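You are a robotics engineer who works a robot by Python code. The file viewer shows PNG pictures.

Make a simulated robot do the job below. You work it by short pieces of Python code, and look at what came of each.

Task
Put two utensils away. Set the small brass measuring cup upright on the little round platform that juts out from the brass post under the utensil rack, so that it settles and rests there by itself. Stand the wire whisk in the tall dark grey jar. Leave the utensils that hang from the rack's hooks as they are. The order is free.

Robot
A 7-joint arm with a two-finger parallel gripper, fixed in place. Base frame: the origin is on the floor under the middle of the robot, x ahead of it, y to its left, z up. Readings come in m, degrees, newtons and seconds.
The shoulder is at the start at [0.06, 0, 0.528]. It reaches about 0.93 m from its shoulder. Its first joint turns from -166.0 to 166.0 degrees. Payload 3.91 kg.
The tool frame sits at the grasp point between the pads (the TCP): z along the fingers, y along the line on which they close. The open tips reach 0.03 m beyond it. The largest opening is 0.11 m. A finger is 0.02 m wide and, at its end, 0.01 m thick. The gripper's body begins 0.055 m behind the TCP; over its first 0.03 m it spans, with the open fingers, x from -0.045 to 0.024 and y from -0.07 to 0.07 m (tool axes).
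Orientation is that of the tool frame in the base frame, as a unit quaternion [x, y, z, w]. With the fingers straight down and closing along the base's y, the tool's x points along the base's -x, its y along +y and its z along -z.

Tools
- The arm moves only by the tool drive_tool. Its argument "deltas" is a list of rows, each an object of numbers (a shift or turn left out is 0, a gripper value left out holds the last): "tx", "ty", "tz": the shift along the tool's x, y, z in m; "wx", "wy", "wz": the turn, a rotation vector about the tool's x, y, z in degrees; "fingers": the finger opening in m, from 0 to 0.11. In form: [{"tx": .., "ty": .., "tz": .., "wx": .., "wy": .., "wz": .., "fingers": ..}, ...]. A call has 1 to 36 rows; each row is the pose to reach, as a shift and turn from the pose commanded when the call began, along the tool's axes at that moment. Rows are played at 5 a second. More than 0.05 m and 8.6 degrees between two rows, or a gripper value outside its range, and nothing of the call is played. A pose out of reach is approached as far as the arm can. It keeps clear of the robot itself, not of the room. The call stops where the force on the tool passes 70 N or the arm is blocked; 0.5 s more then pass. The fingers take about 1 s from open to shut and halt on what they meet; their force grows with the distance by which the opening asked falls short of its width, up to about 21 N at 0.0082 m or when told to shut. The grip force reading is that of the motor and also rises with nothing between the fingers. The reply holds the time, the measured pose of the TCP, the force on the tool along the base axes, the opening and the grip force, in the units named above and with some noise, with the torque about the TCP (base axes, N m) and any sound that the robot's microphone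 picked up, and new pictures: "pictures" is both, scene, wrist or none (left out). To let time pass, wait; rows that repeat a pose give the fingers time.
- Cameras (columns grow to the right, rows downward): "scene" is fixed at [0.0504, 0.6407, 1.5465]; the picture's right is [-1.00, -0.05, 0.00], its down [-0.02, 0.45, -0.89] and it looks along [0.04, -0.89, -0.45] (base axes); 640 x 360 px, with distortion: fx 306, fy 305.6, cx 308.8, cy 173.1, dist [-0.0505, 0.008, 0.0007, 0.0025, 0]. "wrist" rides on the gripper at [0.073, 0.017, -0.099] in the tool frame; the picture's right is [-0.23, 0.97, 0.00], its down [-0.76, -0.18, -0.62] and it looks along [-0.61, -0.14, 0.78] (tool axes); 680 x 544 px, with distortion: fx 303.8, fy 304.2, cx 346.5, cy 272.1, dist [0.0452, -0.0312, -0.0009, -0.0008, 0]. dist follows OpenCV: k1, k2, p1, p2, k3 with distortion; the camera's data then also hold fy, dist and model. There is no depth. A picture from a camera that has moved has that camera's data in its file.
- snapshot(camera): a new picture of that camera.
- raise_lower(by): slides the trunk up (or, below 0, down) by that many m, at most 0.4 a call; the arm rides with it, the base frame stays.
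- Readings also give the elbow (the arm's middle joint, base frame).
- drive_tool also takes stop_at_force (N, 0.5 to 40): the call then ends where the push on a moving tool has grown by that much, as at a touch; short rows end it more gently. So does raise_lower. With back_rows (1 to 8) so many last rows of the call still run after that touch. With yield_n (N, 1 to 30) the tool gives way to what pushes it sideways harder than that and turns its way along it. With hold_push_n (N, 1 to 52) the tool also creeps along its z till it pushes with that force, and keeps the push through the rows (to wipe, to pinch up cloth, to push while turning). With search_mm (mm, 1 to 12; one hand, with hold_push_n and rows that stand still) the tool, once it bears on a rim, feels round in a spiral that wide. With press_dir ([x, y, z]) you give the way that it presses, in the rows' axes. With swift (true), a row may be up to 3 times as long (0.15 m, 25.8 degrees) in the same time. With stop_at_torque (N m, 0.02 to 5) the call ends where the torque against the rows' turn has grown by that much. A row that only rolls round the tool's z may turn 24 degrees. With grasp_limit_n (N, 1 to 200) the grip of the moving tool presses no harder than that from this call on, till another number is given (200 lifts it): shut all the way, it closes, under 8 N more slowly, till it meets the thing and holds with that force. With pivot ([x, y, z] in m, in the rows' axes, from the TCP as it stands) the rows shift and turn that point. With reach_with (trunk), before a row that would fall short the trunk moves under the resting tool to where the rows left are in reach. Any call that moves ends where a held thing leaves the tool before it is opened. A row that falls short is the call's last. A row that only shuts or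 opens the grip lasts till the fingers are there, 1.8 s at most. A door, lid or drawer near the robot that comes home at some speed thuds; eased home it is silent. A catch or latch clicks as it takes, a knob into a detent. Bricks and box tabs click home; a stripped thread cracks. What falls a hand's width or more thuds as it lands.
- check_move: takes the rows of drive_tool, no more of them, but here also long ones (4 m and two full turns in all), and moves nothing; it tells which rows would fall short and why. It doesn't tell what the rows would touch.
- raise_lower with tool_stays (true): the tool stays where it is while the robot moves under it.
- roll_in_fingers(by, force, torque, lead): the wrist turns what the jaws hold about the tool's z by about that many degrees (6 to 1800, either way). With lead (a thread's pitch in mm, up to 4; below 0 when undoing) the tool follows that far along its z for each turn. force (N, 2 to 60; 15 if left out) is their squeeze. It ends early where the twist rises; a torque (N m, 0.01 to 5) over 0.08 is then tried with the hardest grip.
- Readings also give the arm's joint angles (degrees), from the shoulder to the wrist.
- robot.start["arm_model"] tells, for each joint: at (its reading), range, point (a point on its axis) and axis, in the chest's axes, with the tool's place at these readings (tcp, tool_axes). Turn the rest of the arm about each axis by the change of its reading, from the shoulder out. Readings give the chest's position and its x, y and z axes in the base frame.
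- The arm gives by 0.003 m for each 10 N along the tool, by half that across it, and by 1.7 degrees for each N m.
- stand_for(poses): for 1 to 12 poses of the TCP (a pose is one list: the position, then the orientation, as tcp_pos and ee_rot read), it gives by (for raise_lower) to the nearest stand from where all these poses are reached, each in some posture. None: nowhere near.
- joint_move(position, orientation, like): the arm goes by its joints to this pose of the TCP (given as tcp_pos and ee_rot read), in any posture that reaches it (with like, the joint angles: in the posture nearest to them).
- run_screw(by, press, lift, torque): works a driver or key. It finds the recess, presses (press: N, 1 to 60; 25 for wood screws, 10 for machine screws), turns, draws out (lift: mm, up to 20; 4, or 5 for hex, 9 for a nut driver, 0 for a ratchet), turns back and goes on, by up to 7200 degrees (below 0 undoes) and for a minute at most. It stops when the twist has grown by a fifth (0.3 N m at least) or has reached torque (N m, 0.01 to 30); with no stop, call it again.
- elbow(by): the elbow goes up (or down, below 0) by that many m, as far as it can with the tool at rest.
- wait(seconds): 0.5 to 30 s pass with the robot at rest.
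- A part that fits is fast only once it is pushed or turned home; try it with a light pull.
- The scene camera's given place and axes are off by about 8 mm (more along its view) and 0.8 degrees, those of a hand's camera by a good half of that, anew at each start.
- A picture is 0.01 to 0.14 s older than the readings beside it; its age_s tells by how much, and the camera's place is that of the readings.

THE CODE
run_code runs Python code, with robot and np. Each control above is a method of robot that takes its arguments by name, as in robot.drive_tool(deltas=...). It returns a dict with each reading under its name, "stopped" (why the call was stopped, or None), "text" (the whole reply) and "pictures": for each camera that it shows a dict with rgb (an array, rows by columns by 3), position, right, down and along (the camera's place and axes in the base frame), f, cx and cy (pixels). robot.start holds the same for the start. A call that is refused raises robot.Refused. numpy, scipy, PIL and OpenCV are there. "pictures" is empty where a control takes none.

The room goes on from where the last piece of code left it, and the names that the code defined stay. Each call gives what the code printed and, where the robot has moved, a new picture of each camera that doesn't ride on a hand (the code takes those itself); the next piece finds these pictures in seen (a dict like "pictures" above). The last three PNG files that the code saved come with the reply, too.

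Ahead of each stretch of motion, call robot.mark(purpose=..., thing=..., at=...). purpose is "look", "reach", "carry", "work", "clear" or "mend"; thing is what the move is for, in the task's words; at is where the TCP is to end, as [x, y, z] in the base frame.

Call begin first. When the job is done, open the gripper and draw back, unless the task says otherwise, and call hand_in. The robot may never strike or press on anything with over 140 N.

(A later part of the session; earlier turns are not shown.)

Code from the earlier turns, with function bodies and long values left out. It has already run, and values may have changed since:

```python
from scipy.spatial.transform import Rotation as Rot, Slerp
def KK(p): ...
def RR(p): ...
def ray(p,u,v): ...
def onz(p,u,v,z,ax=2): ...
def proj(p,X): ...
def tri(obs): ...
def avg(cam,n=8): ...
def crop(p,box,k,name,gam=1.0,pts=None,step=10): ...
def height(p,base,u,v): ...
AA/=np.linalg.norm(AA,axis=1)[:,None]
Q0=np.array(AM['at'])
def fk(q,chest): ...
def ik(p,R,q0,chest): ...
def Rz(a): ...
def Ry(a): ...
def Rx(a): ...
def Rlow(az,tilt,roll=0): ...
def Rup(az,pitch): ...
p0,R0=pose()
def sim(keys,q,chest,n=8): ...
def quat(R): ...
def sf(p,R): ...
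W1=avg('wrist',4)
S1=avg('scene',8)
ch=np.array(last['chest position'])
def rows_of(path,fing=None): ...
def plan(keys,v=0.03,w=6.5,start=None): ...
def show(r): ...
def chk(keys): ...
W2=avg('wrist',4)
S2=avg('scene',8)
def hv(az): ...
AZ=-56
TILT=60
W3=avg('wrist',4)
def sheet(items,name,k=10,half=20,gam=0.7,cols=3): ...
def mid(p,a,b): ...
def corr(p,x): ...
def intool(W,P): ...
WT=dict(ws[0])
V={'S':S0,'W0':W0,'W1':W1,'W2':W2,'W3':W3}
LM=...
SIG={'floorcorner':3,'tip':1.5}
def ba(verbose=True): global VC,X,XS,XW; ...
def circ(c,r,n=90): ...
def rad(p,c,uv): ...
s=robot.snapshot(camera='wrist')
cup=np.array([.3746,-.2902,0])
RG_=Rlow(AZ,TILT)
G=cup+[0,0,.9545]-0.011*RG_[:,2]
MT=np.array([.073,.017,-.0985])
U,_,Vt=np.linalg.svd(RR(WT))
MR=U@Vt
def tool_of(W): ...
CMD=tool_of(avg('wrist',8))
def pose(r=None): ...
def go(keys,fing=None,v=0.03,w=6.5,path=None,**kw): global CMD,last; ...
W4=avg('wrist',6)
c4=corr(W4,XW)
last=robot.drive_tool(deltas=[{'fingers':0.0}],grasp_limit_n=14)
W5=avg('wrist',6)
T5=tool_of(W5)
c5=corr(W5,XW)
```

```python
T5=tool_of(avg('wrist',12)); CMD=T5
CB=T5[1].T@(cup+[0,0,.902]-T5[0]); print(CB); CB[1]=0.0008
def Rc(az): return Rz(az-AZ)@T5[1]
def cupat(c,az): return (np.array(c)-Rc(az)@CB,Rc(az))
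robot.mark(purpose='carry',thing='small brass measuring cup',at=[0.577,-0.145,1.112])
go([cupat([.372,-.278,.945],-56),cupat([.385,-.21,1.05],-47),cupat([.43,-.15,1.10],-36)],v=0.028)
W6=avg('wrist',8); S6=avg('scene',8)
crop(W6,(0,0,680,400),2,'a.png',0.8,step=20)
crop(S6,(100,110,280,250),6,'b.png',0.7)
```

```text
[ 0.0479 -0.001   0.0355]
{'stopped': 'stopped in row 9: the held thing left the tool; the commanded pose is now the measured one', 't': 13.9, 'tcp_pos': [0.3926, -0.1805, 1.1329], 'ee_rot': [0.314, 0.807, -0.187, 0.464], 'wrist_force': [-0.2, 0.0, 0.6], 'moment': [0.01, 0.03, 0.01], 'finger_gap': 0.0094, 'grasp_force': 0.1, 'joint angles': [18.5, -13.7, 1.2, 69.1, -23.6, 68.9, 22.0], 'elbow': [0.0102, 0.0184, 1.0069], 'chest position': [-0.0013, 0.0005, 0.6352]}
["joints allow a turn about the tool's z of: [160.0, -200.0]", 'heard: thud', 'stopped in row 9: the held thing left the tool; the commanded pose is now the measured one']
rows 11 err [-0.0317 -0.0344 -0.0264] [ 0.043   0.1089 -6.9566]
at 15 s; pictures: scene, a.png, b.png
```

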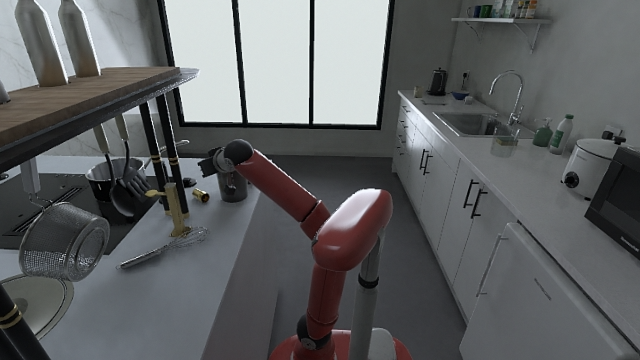

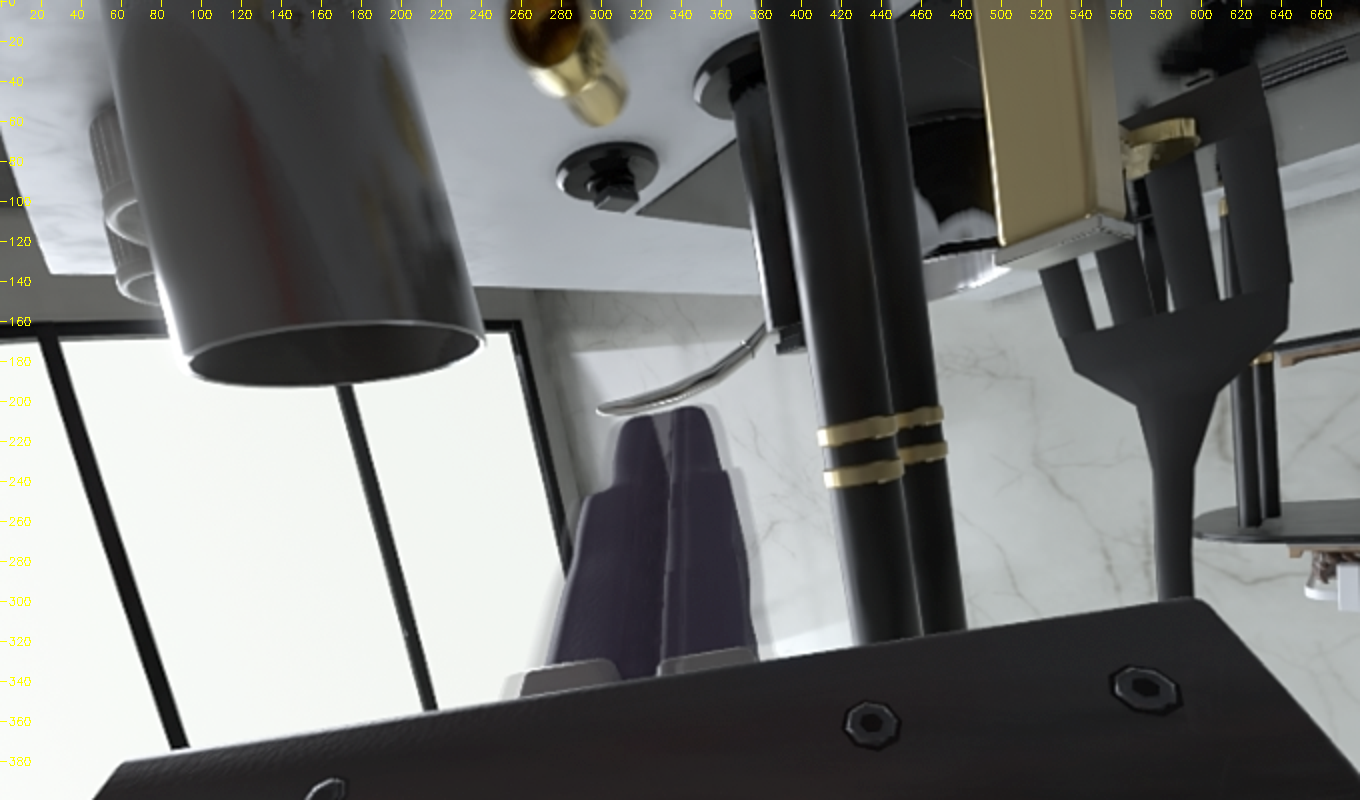

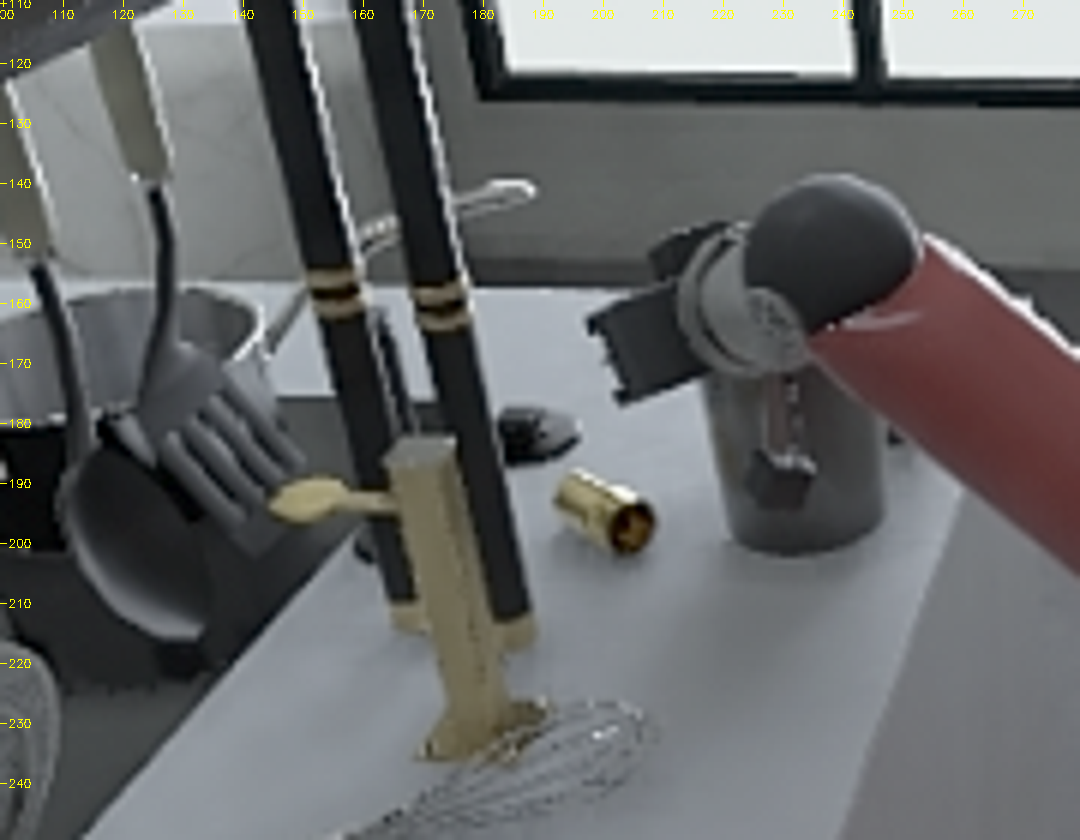

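```python
W6=avg('wrist',8); S6=avg('scene',12); S6b=avg('scene',4)
print(np.abs(S6['rgb'][180:210,185:215].astype(float)-S6b['rgb'][180:210,185:215]).max())
crop(W6,(230,0,420,130),6,'a.png',0.8)
crop(S6,(175,170,235,215),18,'b.png',0.7,step=5)
crop(W6,(480,20,660,200),6,'c.png',0.7)
```

```text
2.0
at 15 s; pictures: a.png, b.png, c.png
```

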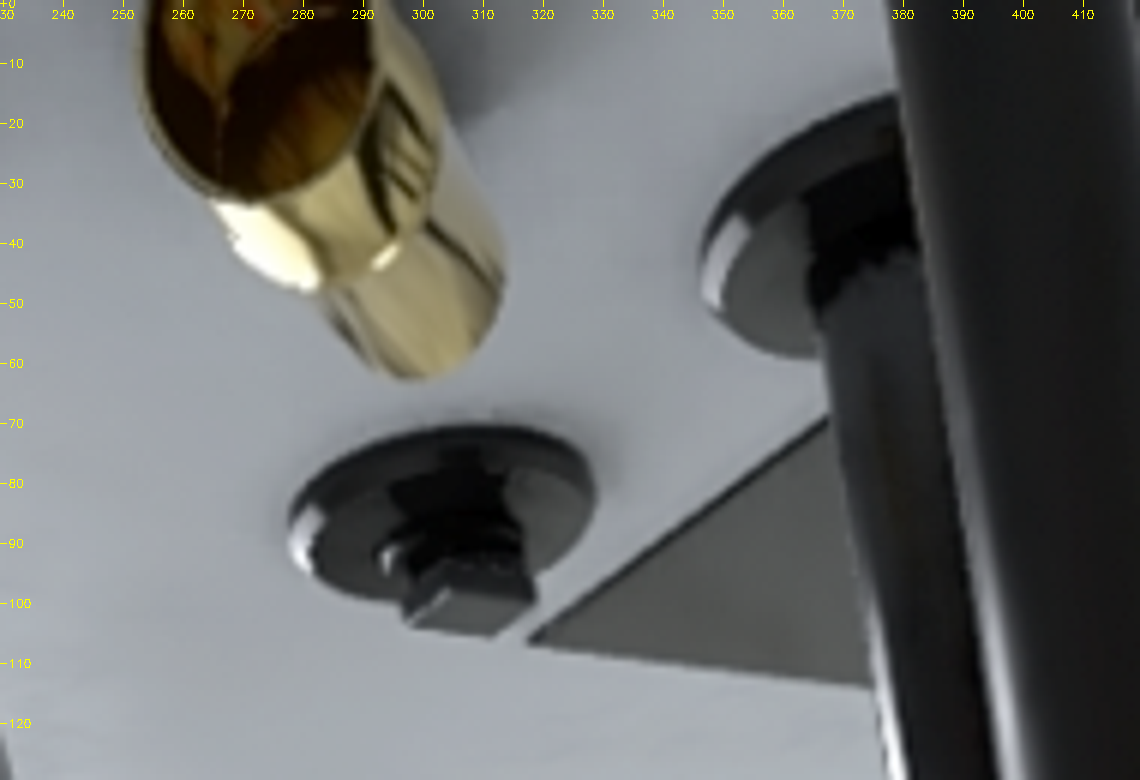

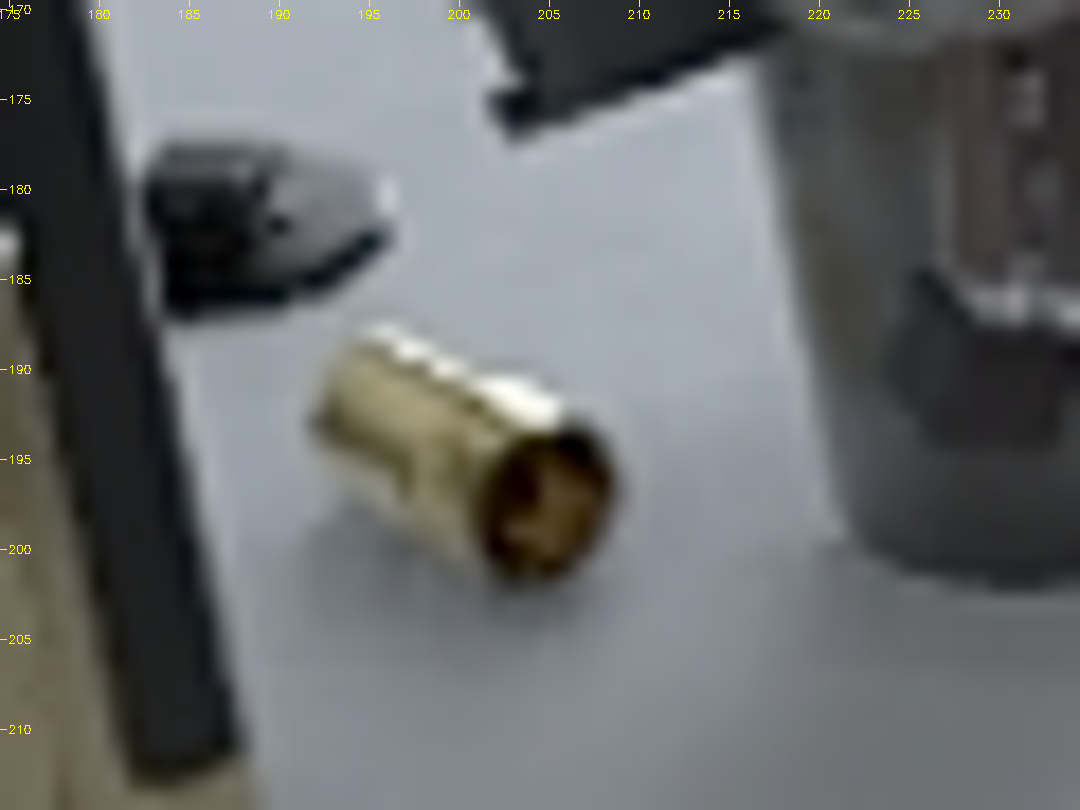

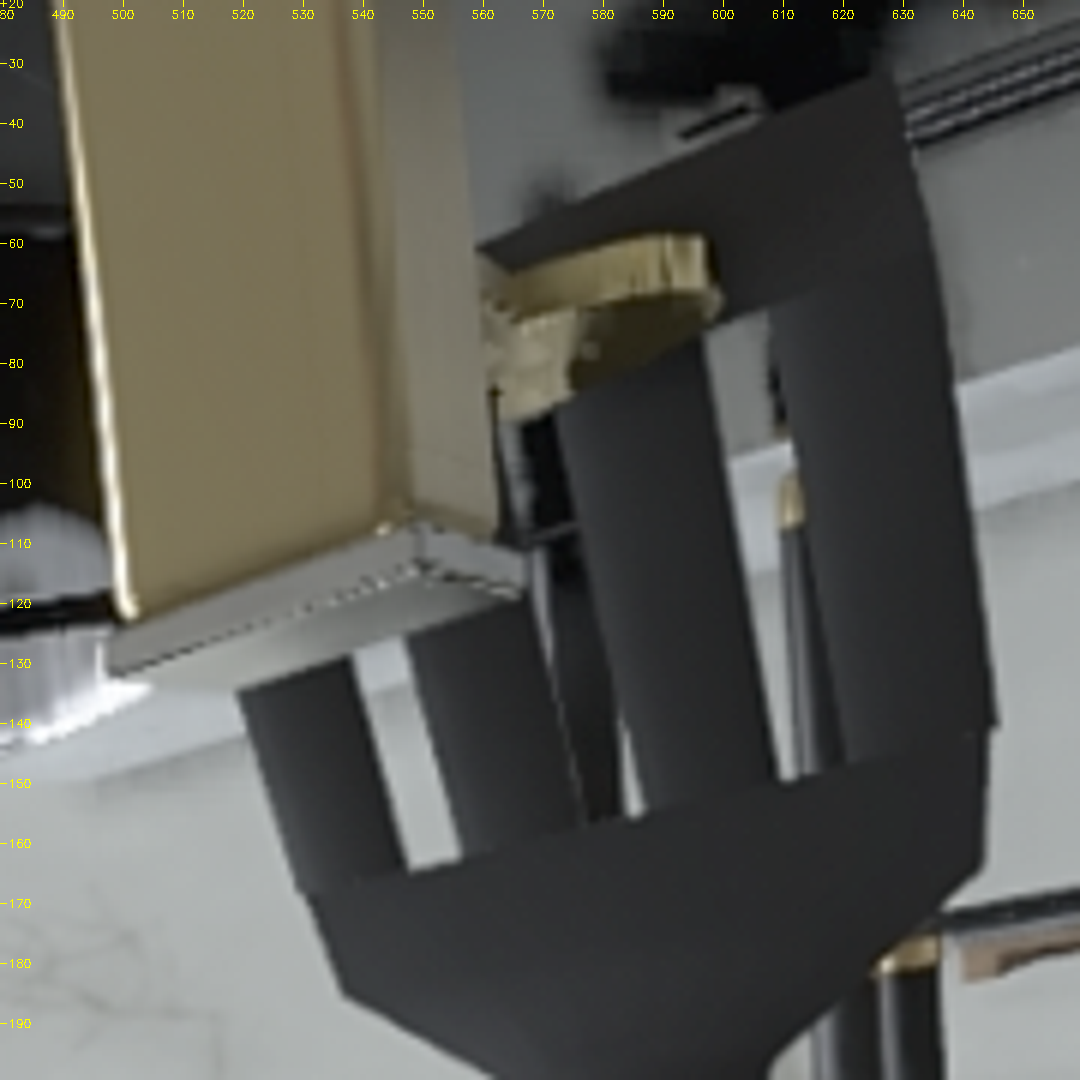

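```python
V['W6']=W6; V['W4']=W4
LM['cuptop']['W4']=mid(W4,(290,282),(383.3,264))
LM['cupstep']['W4']=mid(W4,(277,222),(374,203.5))
LM['ring1']['W6']=mid(W6,(410.5,228.5),(449,222.3))
LM['jar']={'S':(230.6,161.9),'W6':mid(W6,(92,183),(243,171))}
LM['postA']={'S':(175.3,182.6),'W6':(497.5,131.7)}
LM['postC']={'S':(163.5,186.2),'W6':(566.7,118.7)}
LM['mouth']={'S':(204.6,197.4),'W6':(272.5,10.5)}
SIG.update(mouth=2,jar=2,postA=1.5,postC=1.5)
ba()
S=VC['S'];c6=VC['W6']
print('post top',[onz(c6,*uv,X['postA'][2]) for uv in [(497.5,131.7),(550,113.7),(566.7,118.7),(519.5,134.7)]])
print('platform',*tri([(S,151.2,192.2),(c6,577,79)]))
print('cup base',*tri([(S,195.5,192),(c6,297,44)]))
print('jar r',rad(c6,X['jar'],(92,183)),rad(c6,X['jar'],(243,171)))
print('spat neck',*tri([(S,124.5,170),(c6,588,212)]))
print('spat low left',*tri([(S,142,202.5),(c6,628,31)]))
print('spat slotL top',*tri([(S,128,182.5),(c6,615,148)]))
print('spat slotR top',*tri([(S,135,175.5),(c6,552,164)]))
print('pot handle tip',*tri([(S,189,141.5),(c6,298,205)]))
print('knob',onz(c6,303,86,.91),'hex base',onz(VC['W2'],311,169,.91))
crop(S6,(60,60,220,230),7,'b.png',0.6)
crop(W6,(0,0,260,220),5,'a.png',0.8,pts=proj(c6,circ(X['jar'],.056)),step=20)
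```

```text
cost 9.88744852870234 wrist [0.004  0.     0.0064] [-0.371   0.2723 -0.0378] scene [ 0.0015  0.0001 -0.0067] [-0.441  -0.0084 -0.2961] [ 0.0005  0.0006 -0.0001]
cuptop [ 0.375  -0.2911  0.9659] {'S': (0.1, 0.6), 'W2': (-0.4, -0.3), 'W3': (0.2, 0.4), 'W4': (0.1, 0.0)}
cupstep [ 0.3748 -0.2904  0.9412] {'W2': (0.3, 0.7), 'W3': (-0.0, -0.3), 'W4': (-0.2, -0.1)}
foot1 [ 0.5367 -0.2343  0.9254] {'S': (-0.0, -0.1), 'W2': (0.1, -0.1), 'W3': (-0.0, 0.0)}
ring1 [ 0.5361 -0.234   1.1308] {'S': (-0.0, -0.3), 'W2': (0.2, -0.2), 'W6': (-0.1, -0.0)}
hexA [ 0.6395 -0.3563  1.0653] {'W2': (0.0, 0.0), 'W3': (-0.0, -0.0)}
hexC [ 0.6697 -0.3369  1.0653] {'W2': (0.0, 0.0), 'W3': (-0.0, -0.0)}
floorcorner [ 0.3032 -0.7422 -0.0235] {'S': (0.6, -0.1), 'W0': (0.9, -0.2), 'W1': (-0.7, 0.6)}
tip [ 0.4144 -0.1258  0.9268] {'S': (0.1, 0.3), 'W2': (-0.0, 0.1)}
jar [ 0.4017 -0.4023  1.0468] {'S': (-0.6, -0.1), 'W6': (-0.3, -0.0)}
postA [ 0.5062 -0.163   1.0844] {'S': (-0.0, 0.0), 'W6': (-0.0, 0.0)}
postC [ 0.5328 -0.1381  1.085 ] {'S': (0.0, -0.1), 'W6': (0.0, -0.0)}
mouth [ 0.4998 -0.3386  0.922 ] {'S': (-0.1, -0.2), 'W6': (-0.0, -0.1)}
post top [array([ 0.5061, -0.1629,  1.0844]), array([ 0.5074, -0.1386,  1.0844]), array([ 0.5371, -0.1391,  1.0844]), array([ 0.539 , -0.1638,  1.0844])]
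platform [ 0.5822 -0.1432  1.0568] [array([0. , 0.4]), array([-0.9,  2.4])]
cup base [ 0.5522 -0.3797  0.9179] [array([0.1, 0.2]), array([0.1, 1.2])]
jar r 0.05925386354526432 0.059650448595452
spat neck [ 0.6512 -0.1513  1.1393] [array([ 0.7, -2.5]), array([ 6.5, -8.6])]
spat low left [ 0.6053 -0.1186  1.034 ] [array([0. , 0.2]), array([-0.4,  1.1])]
spat slotL top [ 0.6432 -0.1343  1.0981] [array([ 0. , -0.5]), array([ 1.3, -2.1])]
spat slotR top [ 0.6443 -0.1767  1.0993] [array([ 0. , -0.3]), array([ 0.6, -1. ])]
pot handle tip [ 0.6232 -0.5529  1.0674] [array([ 0., -0.]), array([ 0.1, -0.1])]
knob [ 0.6205 -0.4708  0.91  ] hex base [ 0.6347 -0.3417  0.91  ]
at 15 s; pictures: b.png, a.png
```

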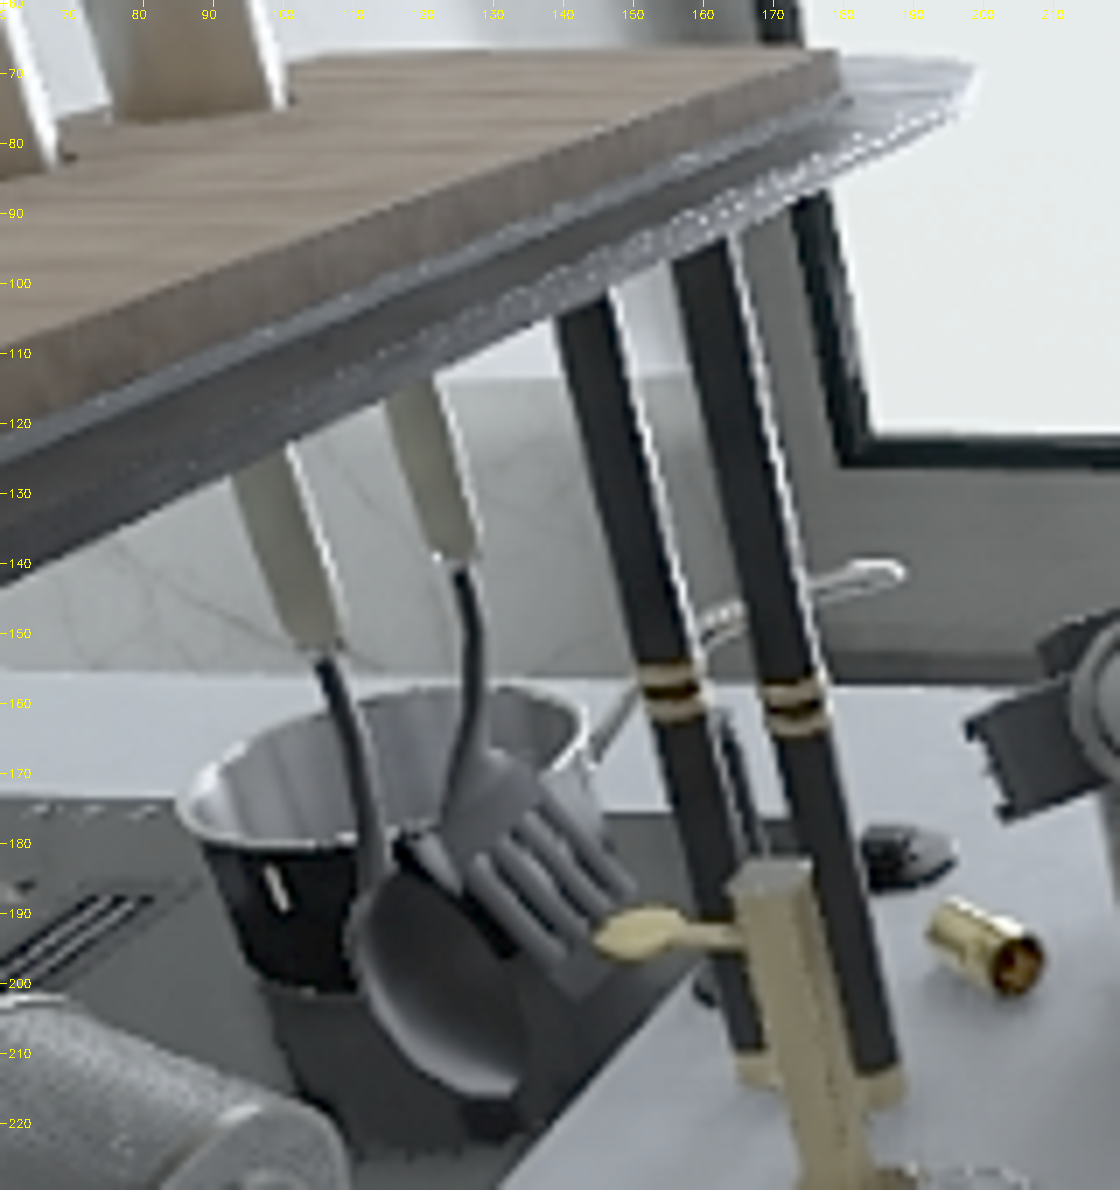

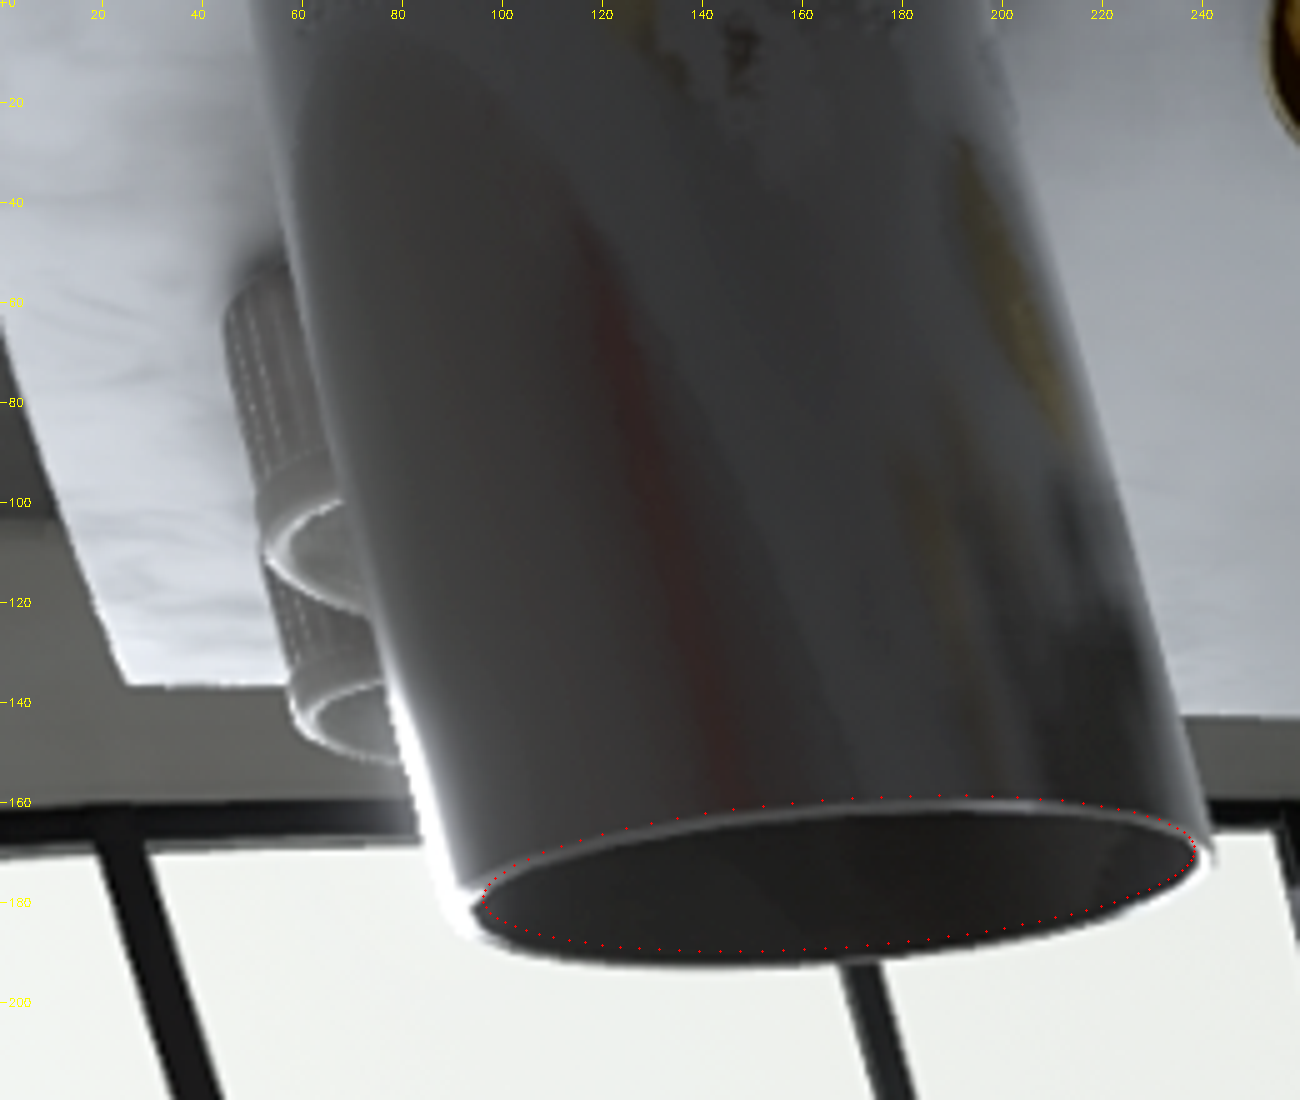

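```python
def fkax(q):
    R=np.eye(3);ax=[]
    for i in range(7):
        ax.append(R@AA[i]);R=R@Rot.from_rotvec(AA[i]*np.radians(q[i]-Q0[i])).as_matrix()
    return np.array(ax)
def boxe(lo,hi,n=8):
    P=[]
    for a in range(3):
        for s in (0,1):
            for t in (0,1):
                for u in np.linspace(0,1,n):
                    w=[0,0,0];w[a]=u;w[(a+1)%3]=s;w[(a+2)%3]=t;P.append(np.array(lo)+(np.array(hi)-lo)*w)
    return np.array(P)
def ringp(c,ax,r,n=24):
    ax=np.array(ax,float);ax/=np.linalg.norm(ax);u=np.cross(ax,[.3,.5,.8]);u/=np.linalg.norm(u);v=np.cross(ax,u);a=np.linspace(0,2*np.pi,n,endpoint=False)
    return np.array(c)+r*(np.outer(np.cos(a),u)+np.outer(np.sin(a),v))
q2=[34.6,-24.4,-20.5,86.3,30.3,77.4,-44.2];q6=[18.5,-13.7,1.2,69.1,-23.6,68.9,22.0];q1=[35.2,-12.8,-12.8,85.9,-3.0,106.6,-48.6]
for Sx,Wx,q,nm,box in ((S2,W2,q2,'a.png',(235,130,335,210)),(S6,W6,q6,'b.png',(185,125,285,205)),(S1,W1,q1,'c.png',(230,140,310,240))):
    p,R=tool_of(Wx);Sc=corr(Sx,XS);wc=p-0.205*R[:,2];ax=fkax(q)
    pts=[boxe([-.024,-.06,-.105],[.024,.06,-.055])@R.T+p,boxe([-.045,-.02,-.11],[-.024,.02,-.07],4)@R.T+p,wc+np.outer(np.arange(-.08,.081,.01),ax[5]),ringp(wc,wc-Sc['position'],.04,48),ringp(p-.13*R[:,2],R[:,2],.036)]
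    crop(Sx,box,11,nm,0.7,pts=proj(Sc,np.vstack(pts)))
```

```text
at 15 s; pictures: a.png, b.png, c.png
```

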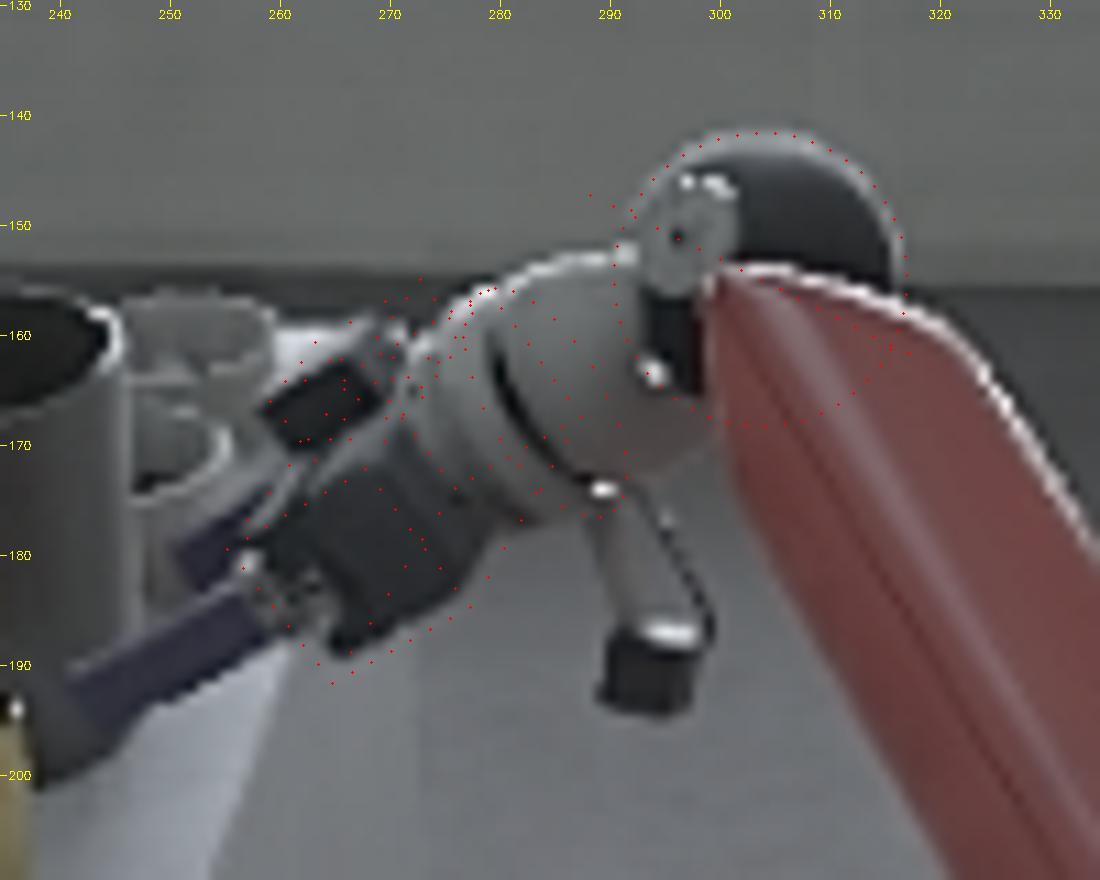

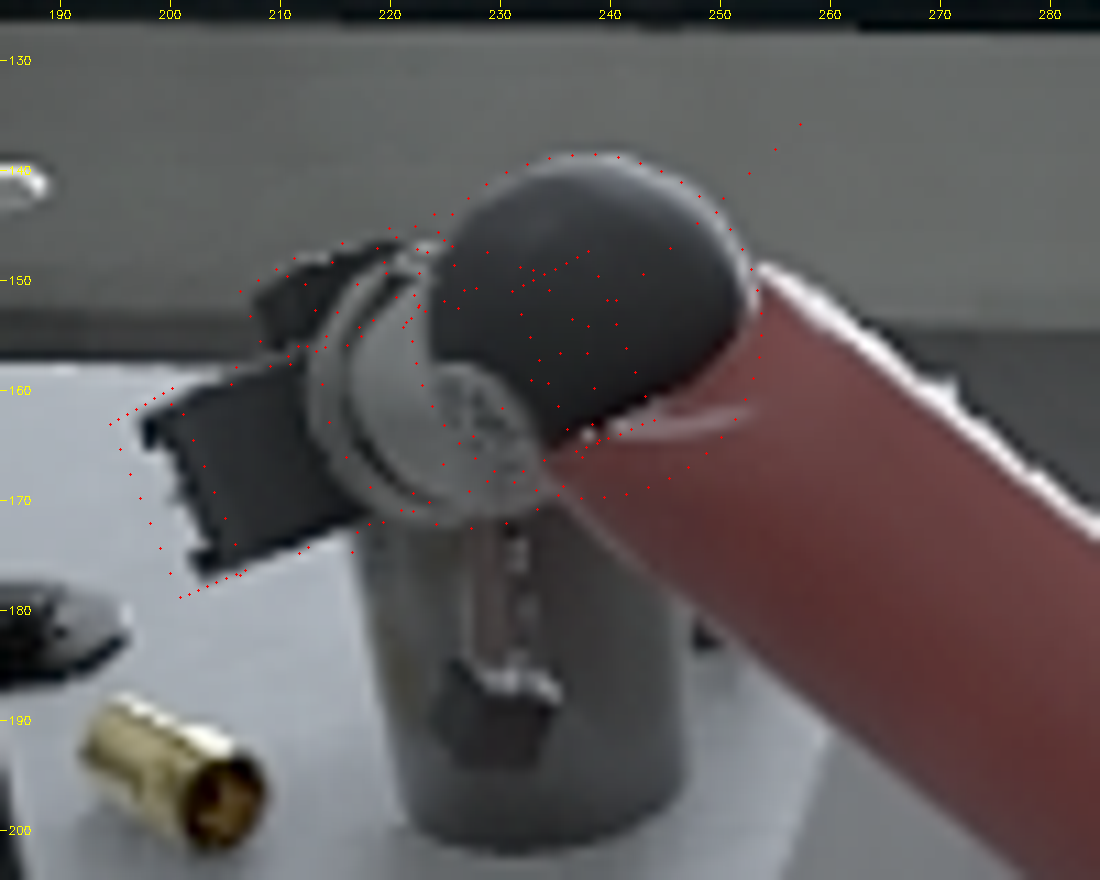

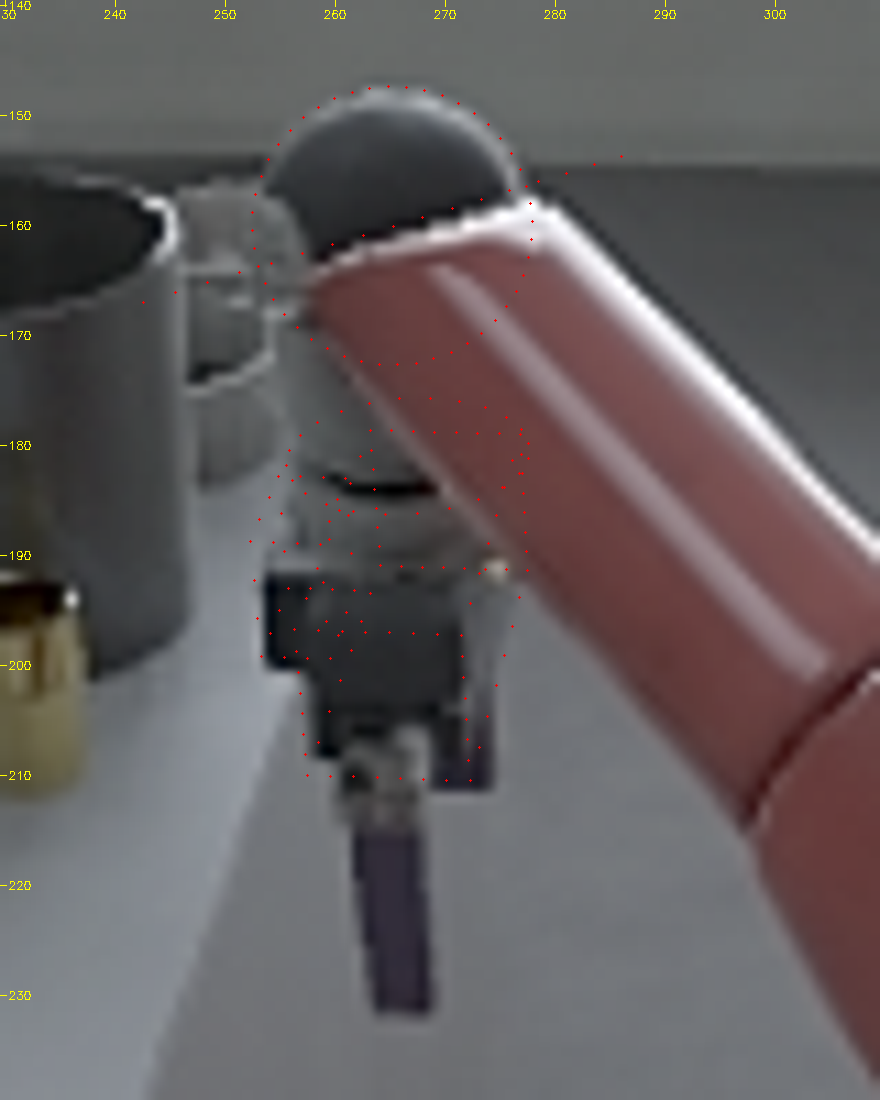

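```python
H=0.901
def sd_cyl(P,c,r,z0,z1):
    a=np.linalg.norm(P[:,:2]-np.array(c)[:2],axis=1)-r;b=np.maximum(z0-P[:,2],P[:,2]-z1)
    return np.hypot(np.maximum(a,0),np.maximum(b,0))+np.minimum(np.maximum(a,b),0)
def sd_box(P,lo,hi):
    d=np.maximum(np.array(lo)-P,P-np.array(hi));return np.linalg.norm(np.maximum(d,0),axis=1)+np.minimum(d.max(1),0)
def sd_cap(P,a,b,r):
    a=np.array(a);b=np.array(b);t=np.clip((P-a)@(b-a)/((b-a)@(b-a)),0,1);return np.linalg.norm(P-a-np.outer(t,b-a),axis=1)-r
JAR=np.array([.4017,-.4023,1.047])
def sd_jar(P):
    a=np.abs(np.linalg.norm(P[:,:2]-JAR[:2],axis=1)-.0575)-.0025;b=P[:,2]-JAR[2]
    return np.hypot(np.maximum(a,0),np.maximum(b,0))+np.minimum(np.maximum(a,b),0)
OBS={'counter':lambda P:sd_box(P,[.288,-.76,0],[1.5,1,H]),'jar':sd_jar,
'leg':lambda P:np.minimum(sd_cyl(P,(.5363,-.234),.0145,H,1.4),sd_cyl(P,(.603,-.24),.0145,H,1.4)),
'post':lambda P:sd_box(P,[.506,-.164,H],[.536,-.138,1.085]),
'plat':lambda P:sd_cyl(P,(.584,-.148),.02,1.048,1.056),
'hex':lambda P:np.minimum(sd_cyl(P,(.64,-.343),.025,H,1.066),sd_cyl(P,(.64,-.343),.042,H,.915)),
'knob':lambda P:sd_cyl(P,(.62,-.47),.04,H,.94),
'spat':lambda P:np.min([sd_cap(P,(.603,y,1.034),(.644,y,1.10),.006) for y in np.arange(-.19,-.115,.01)]+[sd_cap(P,(.65,-.154,1.12),(.62,-.154,1.25),.012),sd_cap(P,(.62,-.154,1.25),(.62,-.154,1.38),.014)],0),
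'ladle':lambda P:np.minimum(sd_box(P,[.59,-.105,1.03],[.66,-.02,1.13]),sd_cap(P,(.63,-.062,1.12),(.61,-.062,1.38),.014)),
'sieve':lambda P:sd_cap(P,(.63,.13,1.08),(.66,.13,1.1),.085),
'rack':lambda P:sd_box(P,[.45,-.45,1.36],[.8,.6,1.45]),
'whisk':lambda P:np.minimum(sd_cap(P,(.51,-.045,.925),(.62,.03,.913),.013),sd_cap(P,(.44,-.105,.93),(.46,-.088,.93),.032))}
def hand_pts(g):
    P=[boxe([-.023,-.058,-.105],[.023,.058,-.055],10),boxe([-.045,-.025,-.11],[-.024,.025,-.07],4),boxe([.06,.002,-.125],[.092,.034,-.088],3),boxe([.03,0,-.145],[.085,.03,-.12],3)]
    for s in (-1,1):
        P+= [boxe([-.01,s*g/2,.012],[.01,s*(g/2+.009),.03],3),boxe([-.01,s*g/2,-.055],[.01,s*(g/2+.016),.01],4)]
    P=np.vstack(P);r=np.zeros(len(P))
    Z=np.arange(-.205,-.124,.02);P=np.vstack([P,np.c_[0*Z,0*Z,Z]]);r=np.r_[r,.049,[.036]*(len(Z)-1)]
    return P,r
def clear(p,R,g,extra=None,q=None,skip=()):
    P,r=hand_pts(g)
    if extra is not None: P=np.vstack([P,extra[0]]);r=np.r_[r,extra[1]]
    P=P@R.T+p
    if q is not None:
        J=fk(q,ch)[2];s=np.linspace(0,1,8)[:,None]
        P=np.vstack([P,J[1]+s*(J[3]-J[1]),J[3]+s*(J[4]-J[3]),J[4]+s*(J[5]-J[4])]);r=np.r_[r,[.06]*8,[.06]*8,[.044]*8]
    return {k:float((f(P)-r).min()) for k,f in OBS.items() if k not in skip}
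def fmt(d,lim=.04): return {k:round(v*1000) for k,v in d.items() if v<lim}
mouth=np.array([.4998,-.3386,.9205]);base=np.array([.5515,-.379,.918]);cc=(mouth+base)/2;CAZ=-38
for tilt in (20,30):
  for roll in (0,5,10,15):
    for off in (0,.008,.016):
        R=Rlow(CAZ,tilt,-roll);g=.05+2*off
        p=cc+off*R[:,1]-0.012*R[:,2]
        d=clear(p,R,g);dz=(0.0015-d['counter'])/-R[2,2];p=p-dz*R[:,2]
        print(tilt,roll,off,'depth',round(.012+dz,4),fmt(clear(p,R,g)),'reach',np.linalg.norm(p-.205*R[:,2]-[.06,0,.635]).round(3))
```

```text
20 0 0 depth 0.0158 {'counter': 1, 'jar': -2, 'leg': 33} reach 0.71
20 0 0.008 depth 0.0158 {'counter': 1, 'jar': 1, 'leg': 25, 'hex': 32} reach 0.71
20 0 0.016 depth 0.0158 {'counter': 1, 'jar': 9, 'leg': 17, 'hex': 26} reach 0.71
20 5 0 depth 0.0189 {'counter': 1, 'jar': 2, 'leg': 23} reach 0.711
20 5 0.008 depth 0.0204 {'counter': 1, 'jar': 10, 'leg': 15, 'hex': 34} reach 0.712
20 5 0.016 depth 0.0219 {'counter': 1, 'jar': 18, 'leg': 7, 'hex': 28} reach 0.712
20 10 0 depth 0.0219 {'counter': 1, 'jar': 9, 'leg': 5} reach 0.712
20 10 0.008 depth 0.0249 {'counter': 1, 'jar': 16, 'leg': -3, 'hex': 35} reach 0.712
20 10 0.016 depth 0.0279 {'counter': 1, 'jar': 24, 'leg': -11, 'hex': 30} reach 0.713
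20 15 0 depth 0.0249 {'counter': 1, 'jar': 15, 'leg': -13} reach 0.711
20 15 0.008 depth 0.0294 {'counter': 2, 'jar': 23, 'leg': -22, 'hex': 36} reach 0.712
20 15 0.016 depth 0.034 {'counter': 2, 'jar': 32, 'leg': -29, 'hex': 32} reach 0.714
30 0 0 depth 0.0164 {'counter': 1, 'jar': -2, 'leg': 32, 'hex': 39} reach 0.674
30 0 0.008 depth 0.0164 {'counter': 1, 'jar': 1, 'leg': 24, 'hex': 31} reach 0.674
30 0 0.016 depth 0.0164 {'counter': 1, 'jar': 9, 'leg': 16, 'hex': 25} reach 0.674
30 5 0 depth 0.0198 {'counter': 1, 'jar': -1, 'leg': 24} reach 0.675
30 5 0.008 depth 0.0214 {'counter': 2, 'jar': 7, 'leg': 15, 'hex': 33} reach 0.675
30 5 0.016 depth 0.023 {'counter': 1, 'jar': 15, 'leg': 7, 'hex': 28} reach 0.675
30 10 0 depth 0.0231 {'counter': 1, 'jar': 4, 'leg': 14} reach 0.675
30 10 0.008 depth 0.0263 {'counter': 1, 'jar': 12, 'leg': 6, 'hex': 35} reach 0.675
30 10 0.016 depth 0.0296 {'counter': 1, 'jar': 20, 'leg': -2, 'hex': 32} reach 0.676
30 15 0 depth 0.0263 {'counter': 1, 'jar': 11, 'leg': 5} reach 0.674
30 15 0.008 depth 0.0312 {'counter': 2, 'jar': 19, 'leg': -4, 'post': 39, 'hex': 37} reach 0.675
30 15 0.016 depth 0.0362 {'counter': 2, 'jar': 28, 'leg': -13, 'post': 31, 'hex': 35} reach 0.675
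at 15 s; pictures: none, as the robot has not moved
```

```python
def pathclear(path,g,extra=None,skip=(),arm=True):
    out={};q=np.array(last['joint angles'],float);full=[pose()]+list(path)
    for (a,A),(b,B) in zip(full[:-1],full[1:]):
        sl=Slerp([0,1],Rot.from_matrix([A,B]))
        if arm: q,e=ik(b,B,q,ch)
        for s in (.33,.66,1):
            for k,v in clear(a+(b-a)*s,sl(s).as_matrix(),g,extra,q if (s==1 and arm) else None,skip).items(): out[k]=min(out.get(k,9),v)
    return fmt(out),q.round(0)
CMD=tool_of(W6)
RP=Rlow(CAZ,30);nn=RP[:,1]
PG=cc+.016*nn-.0164*RP[:,2];print(PG)
pre=PG-.045*hv(CAZ)+[0,0,.06]+.002*nn
keys=[(PG-.12*hv(CAZ)+[0,0,.125]+.012*nn,Rlow(CAZ-1,43)),(pre,RP)]
path=plan(keys,v=.025);print(pathclear(path,.084));chk(path)
```

```text
[ 0.529  -0.3411  0.9335]
({'jar': 11, 'leg': 12}, array([ 28.,  16., -11.,  48.,   3.,  86.,   1.]))
every row is in reach
at 15 s; pictures: scene
```

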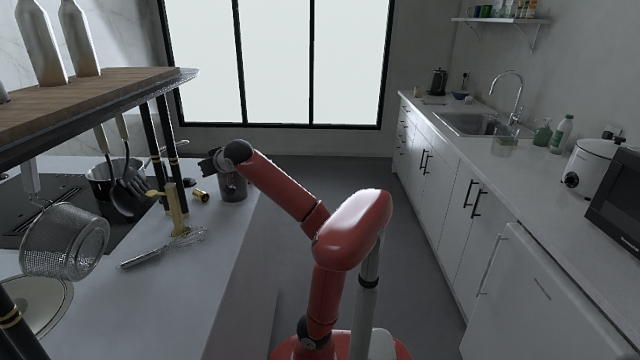

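```python
robot.mark(purpose='mend',thing='small brass measuring cup',at=[float(x) for x in PG])
go(keys,fing=0.082,v=0.018,w=4)
W7=avg('wrist',8); S7=avg('scene',8); print(tool_of(W7)[0])
u=(mouth-base)/np.linalg.norm(mouth-base)
crop(W7,(0,0,680,400),2,'a.png',0.8,step=20,pts=proj(corr(W7,XW),np.vstack([ringp(mouth,u,.0194,40),ringp(base,u,.0165,40)])))
crop(S7,(150,110,270,230),8,'b.png',0.7)
```

```text
{'stopped': None, 't': 18.6, 'tcp_pos': [0.4952, -0.3129, 0.994], 'ee_rot': [0.315, 0.914, -0.084, 0.242], 'wrist_force': [0.4, 0.4, 0.4], 'moment': [-0.02, 0.01, -0.02], 'finger_gap': 0.0816, 'grasp_force': 0.0, 'joint angles': [26.6, 16.4, -14.1, 47.3, 4.4, 86.9, -0.1], 'elbow': [0.1804, -0.0693, 0.9823], 'chest position': [0.0014, 0.0011, 0.6346]}
["joints allow a turn about the tool's z of: [180.0, -180.0]"]
rows 14 err [ 0.0004 -0.001   0.0005] [ 0.147   0.2895 -0.0486]
[ 0.4948 -0.3139  0.9933]
at 19 s; pictures: scene, a.png, b.png
```

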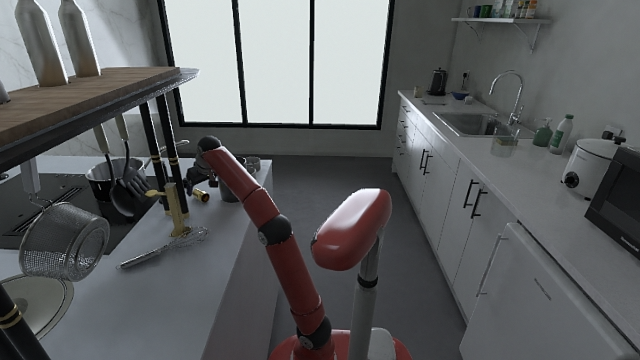

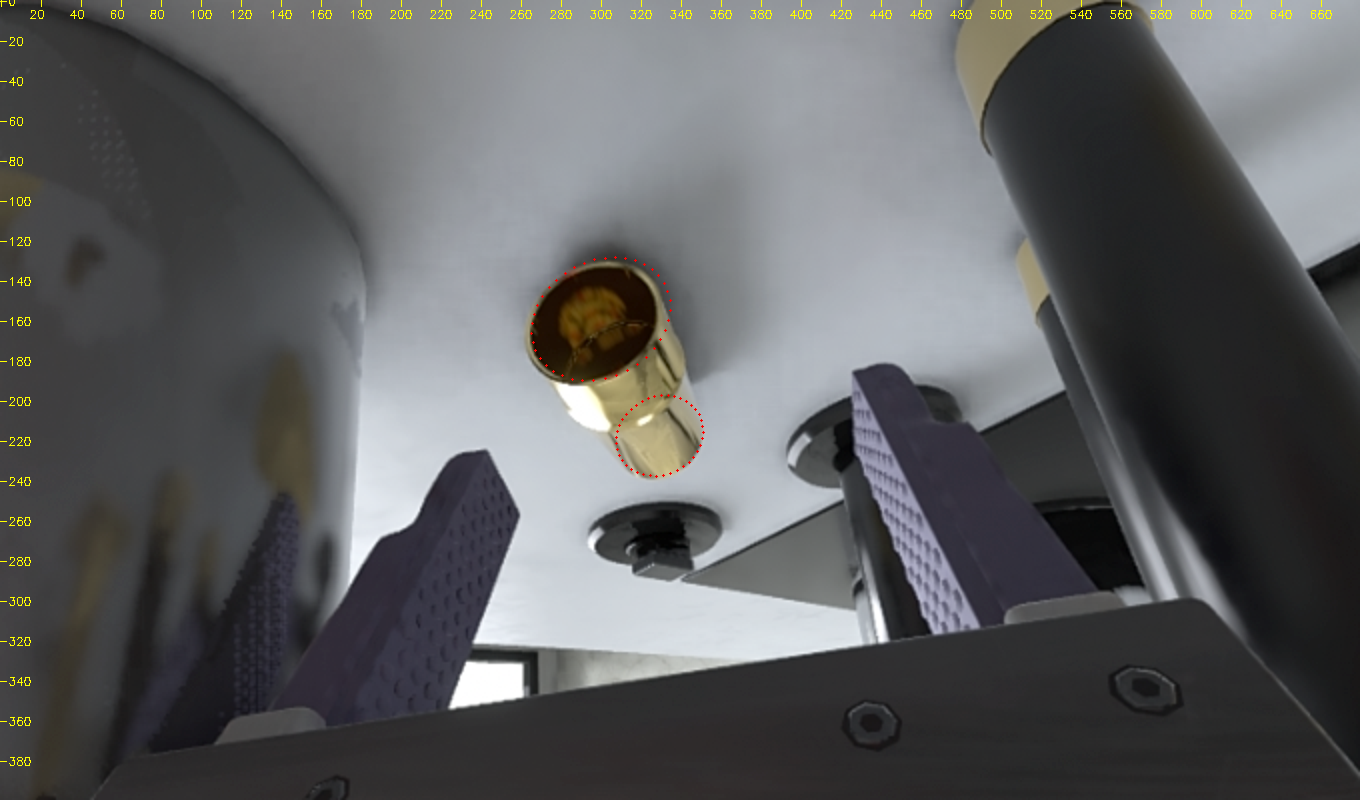

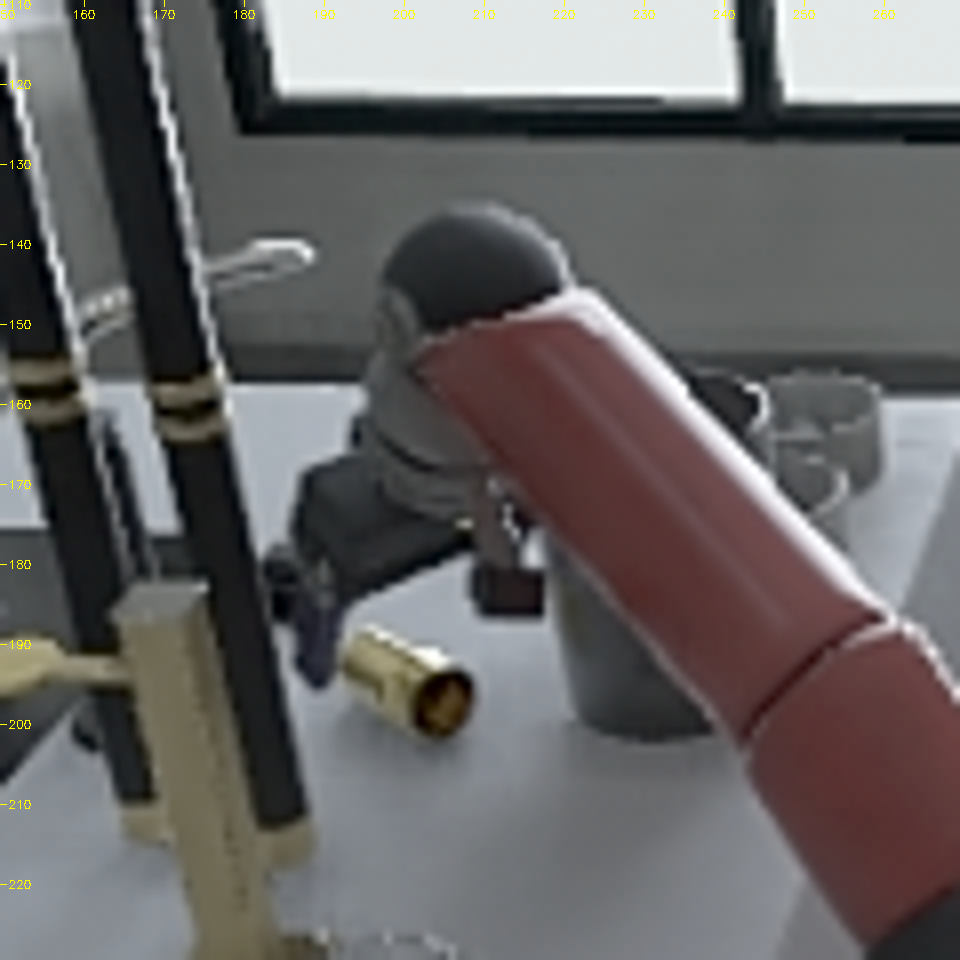

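```python
V['W7']=W7
LM['mouth']['W7']=(296.5,161.0); SIG['mouth']=1.5
LM['cupbase']={'S':(195.5,192),'W6':(297,44.5),'W7':(328.3,218.5)}; SIG['cupbase']=2
LM['hobcorner']={'W6':(317,106.5),'W7':(340.5,290.5)}
ba()
c7=VC['W7']
print([rad(c7,X['jar'],uv) for uv in [(182.5,150),(180,220),(175,290)]])
m=X['mouth'];b=X['cupbase'];print(np.degrees(np.arctan2(*(b-m)[[1,0]])),np.linalg.norm(b-m))
u=(m-b)/np.linalg.norm(m-b)
crop(W7,(150,100,400,300),5,'a.png',0.8,step=10,pts=proj(c7,np.vstack([ringp(m,u,.0194,40),ringp(b,u,.0165,40),circ([*X['jar'][:2],H],.055,200)])))
```

```text
cost 11.216311378630643 wrist [ 0.0044 -0.      0.0065] [-0.3819  0.1522 -0.0758] scene [ 0.0012 -0.0003 -0.0064] [-0.4662  0.0082 -0.2772] [ 0.0005  0.0006 -0.0001]
cuptop [ 0.3751 -0.2913  0.9659] {'S': (0.1, 0.6), 'W2': (-0.4, -0.3), 'W3': (0.2, 0.4), 'W4': (0.1, 0.0)}
cupstep [ 0.3749 -0.2907  0.9411] {'W2': (0.3, 0.7), 'W3': (-0.0, -0.3), 'W4': (-0.3, -0.1)}
foot1 [ 0.5369 -0.2348  0.9253] {'S': (-0.1, -0.1), 'W2': (0.1, -0.1), 'W3': (-0.1, -0.0)}
ring1 [ 0.536  -0.2345  1.1307] {'S': (-0.0, -0.3), 'W2': (0.2, -0.2), 'W6': (-0.1, -0.0)}
hexA [ 0.6396 -0.3571  1.0652] {'W2': (0.0, 0.0), 'W3': (-0.0, -0.0)}
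hexC [ 0.6698 -0.3377  1.0652] {'W2': (-0.0, -0.0), 'W3': (0.0, 0.0)}
floorcorner [ 0.304  -0.749  -0.0318] {'S': (0.6, -0.1), 'W0': (1.0, -0.2), 'W1': (-0.7, 0.6)}
tip [ 0.4145 -0.1261  0.9268] {'S': (0.1, 0.2), 'W2': (-0.0, 0.1)}
jar [ 0.4011 -0.4019  1.0469] {'S': (-0.5, -0.1), 'W6': (-0.2, -0.0)}
postA [ 0.5062 -0.1633  1.0843] {'S': (-0.0, 0.0), 'W6': (-0.0, 0.0)}
postC [ 0.5329 -0.1385  1.0849] {'S': (0.0, -0.1), 'W6': (0.0, -0.0)}
mouth [ 0.4999 -0.3411  0.9206] {'S': (0.1, -0.2), 'W6': (-0.8, 0.0), 'W7': (0.5, 0.0)}
cupbase [ 0.5559 -0.3855  0.914 ] {'S': (-0.2, 0.3), 'W6': (0.2, 0.6), 'W7': (-0.2, -0.4)}
hobcorner [ 0.6716 -0.5108  0.9167] {'W6': (0.2, -0.2), 'W7': (-0.2, 0.2)}
[np.float64(0.05524435397901369), np.float64(0.05740392756104851), np.float64(0.058327937364121375)]
-38.44326547728965 0.07175510858953706
at 19 s; pictures: a.png
```

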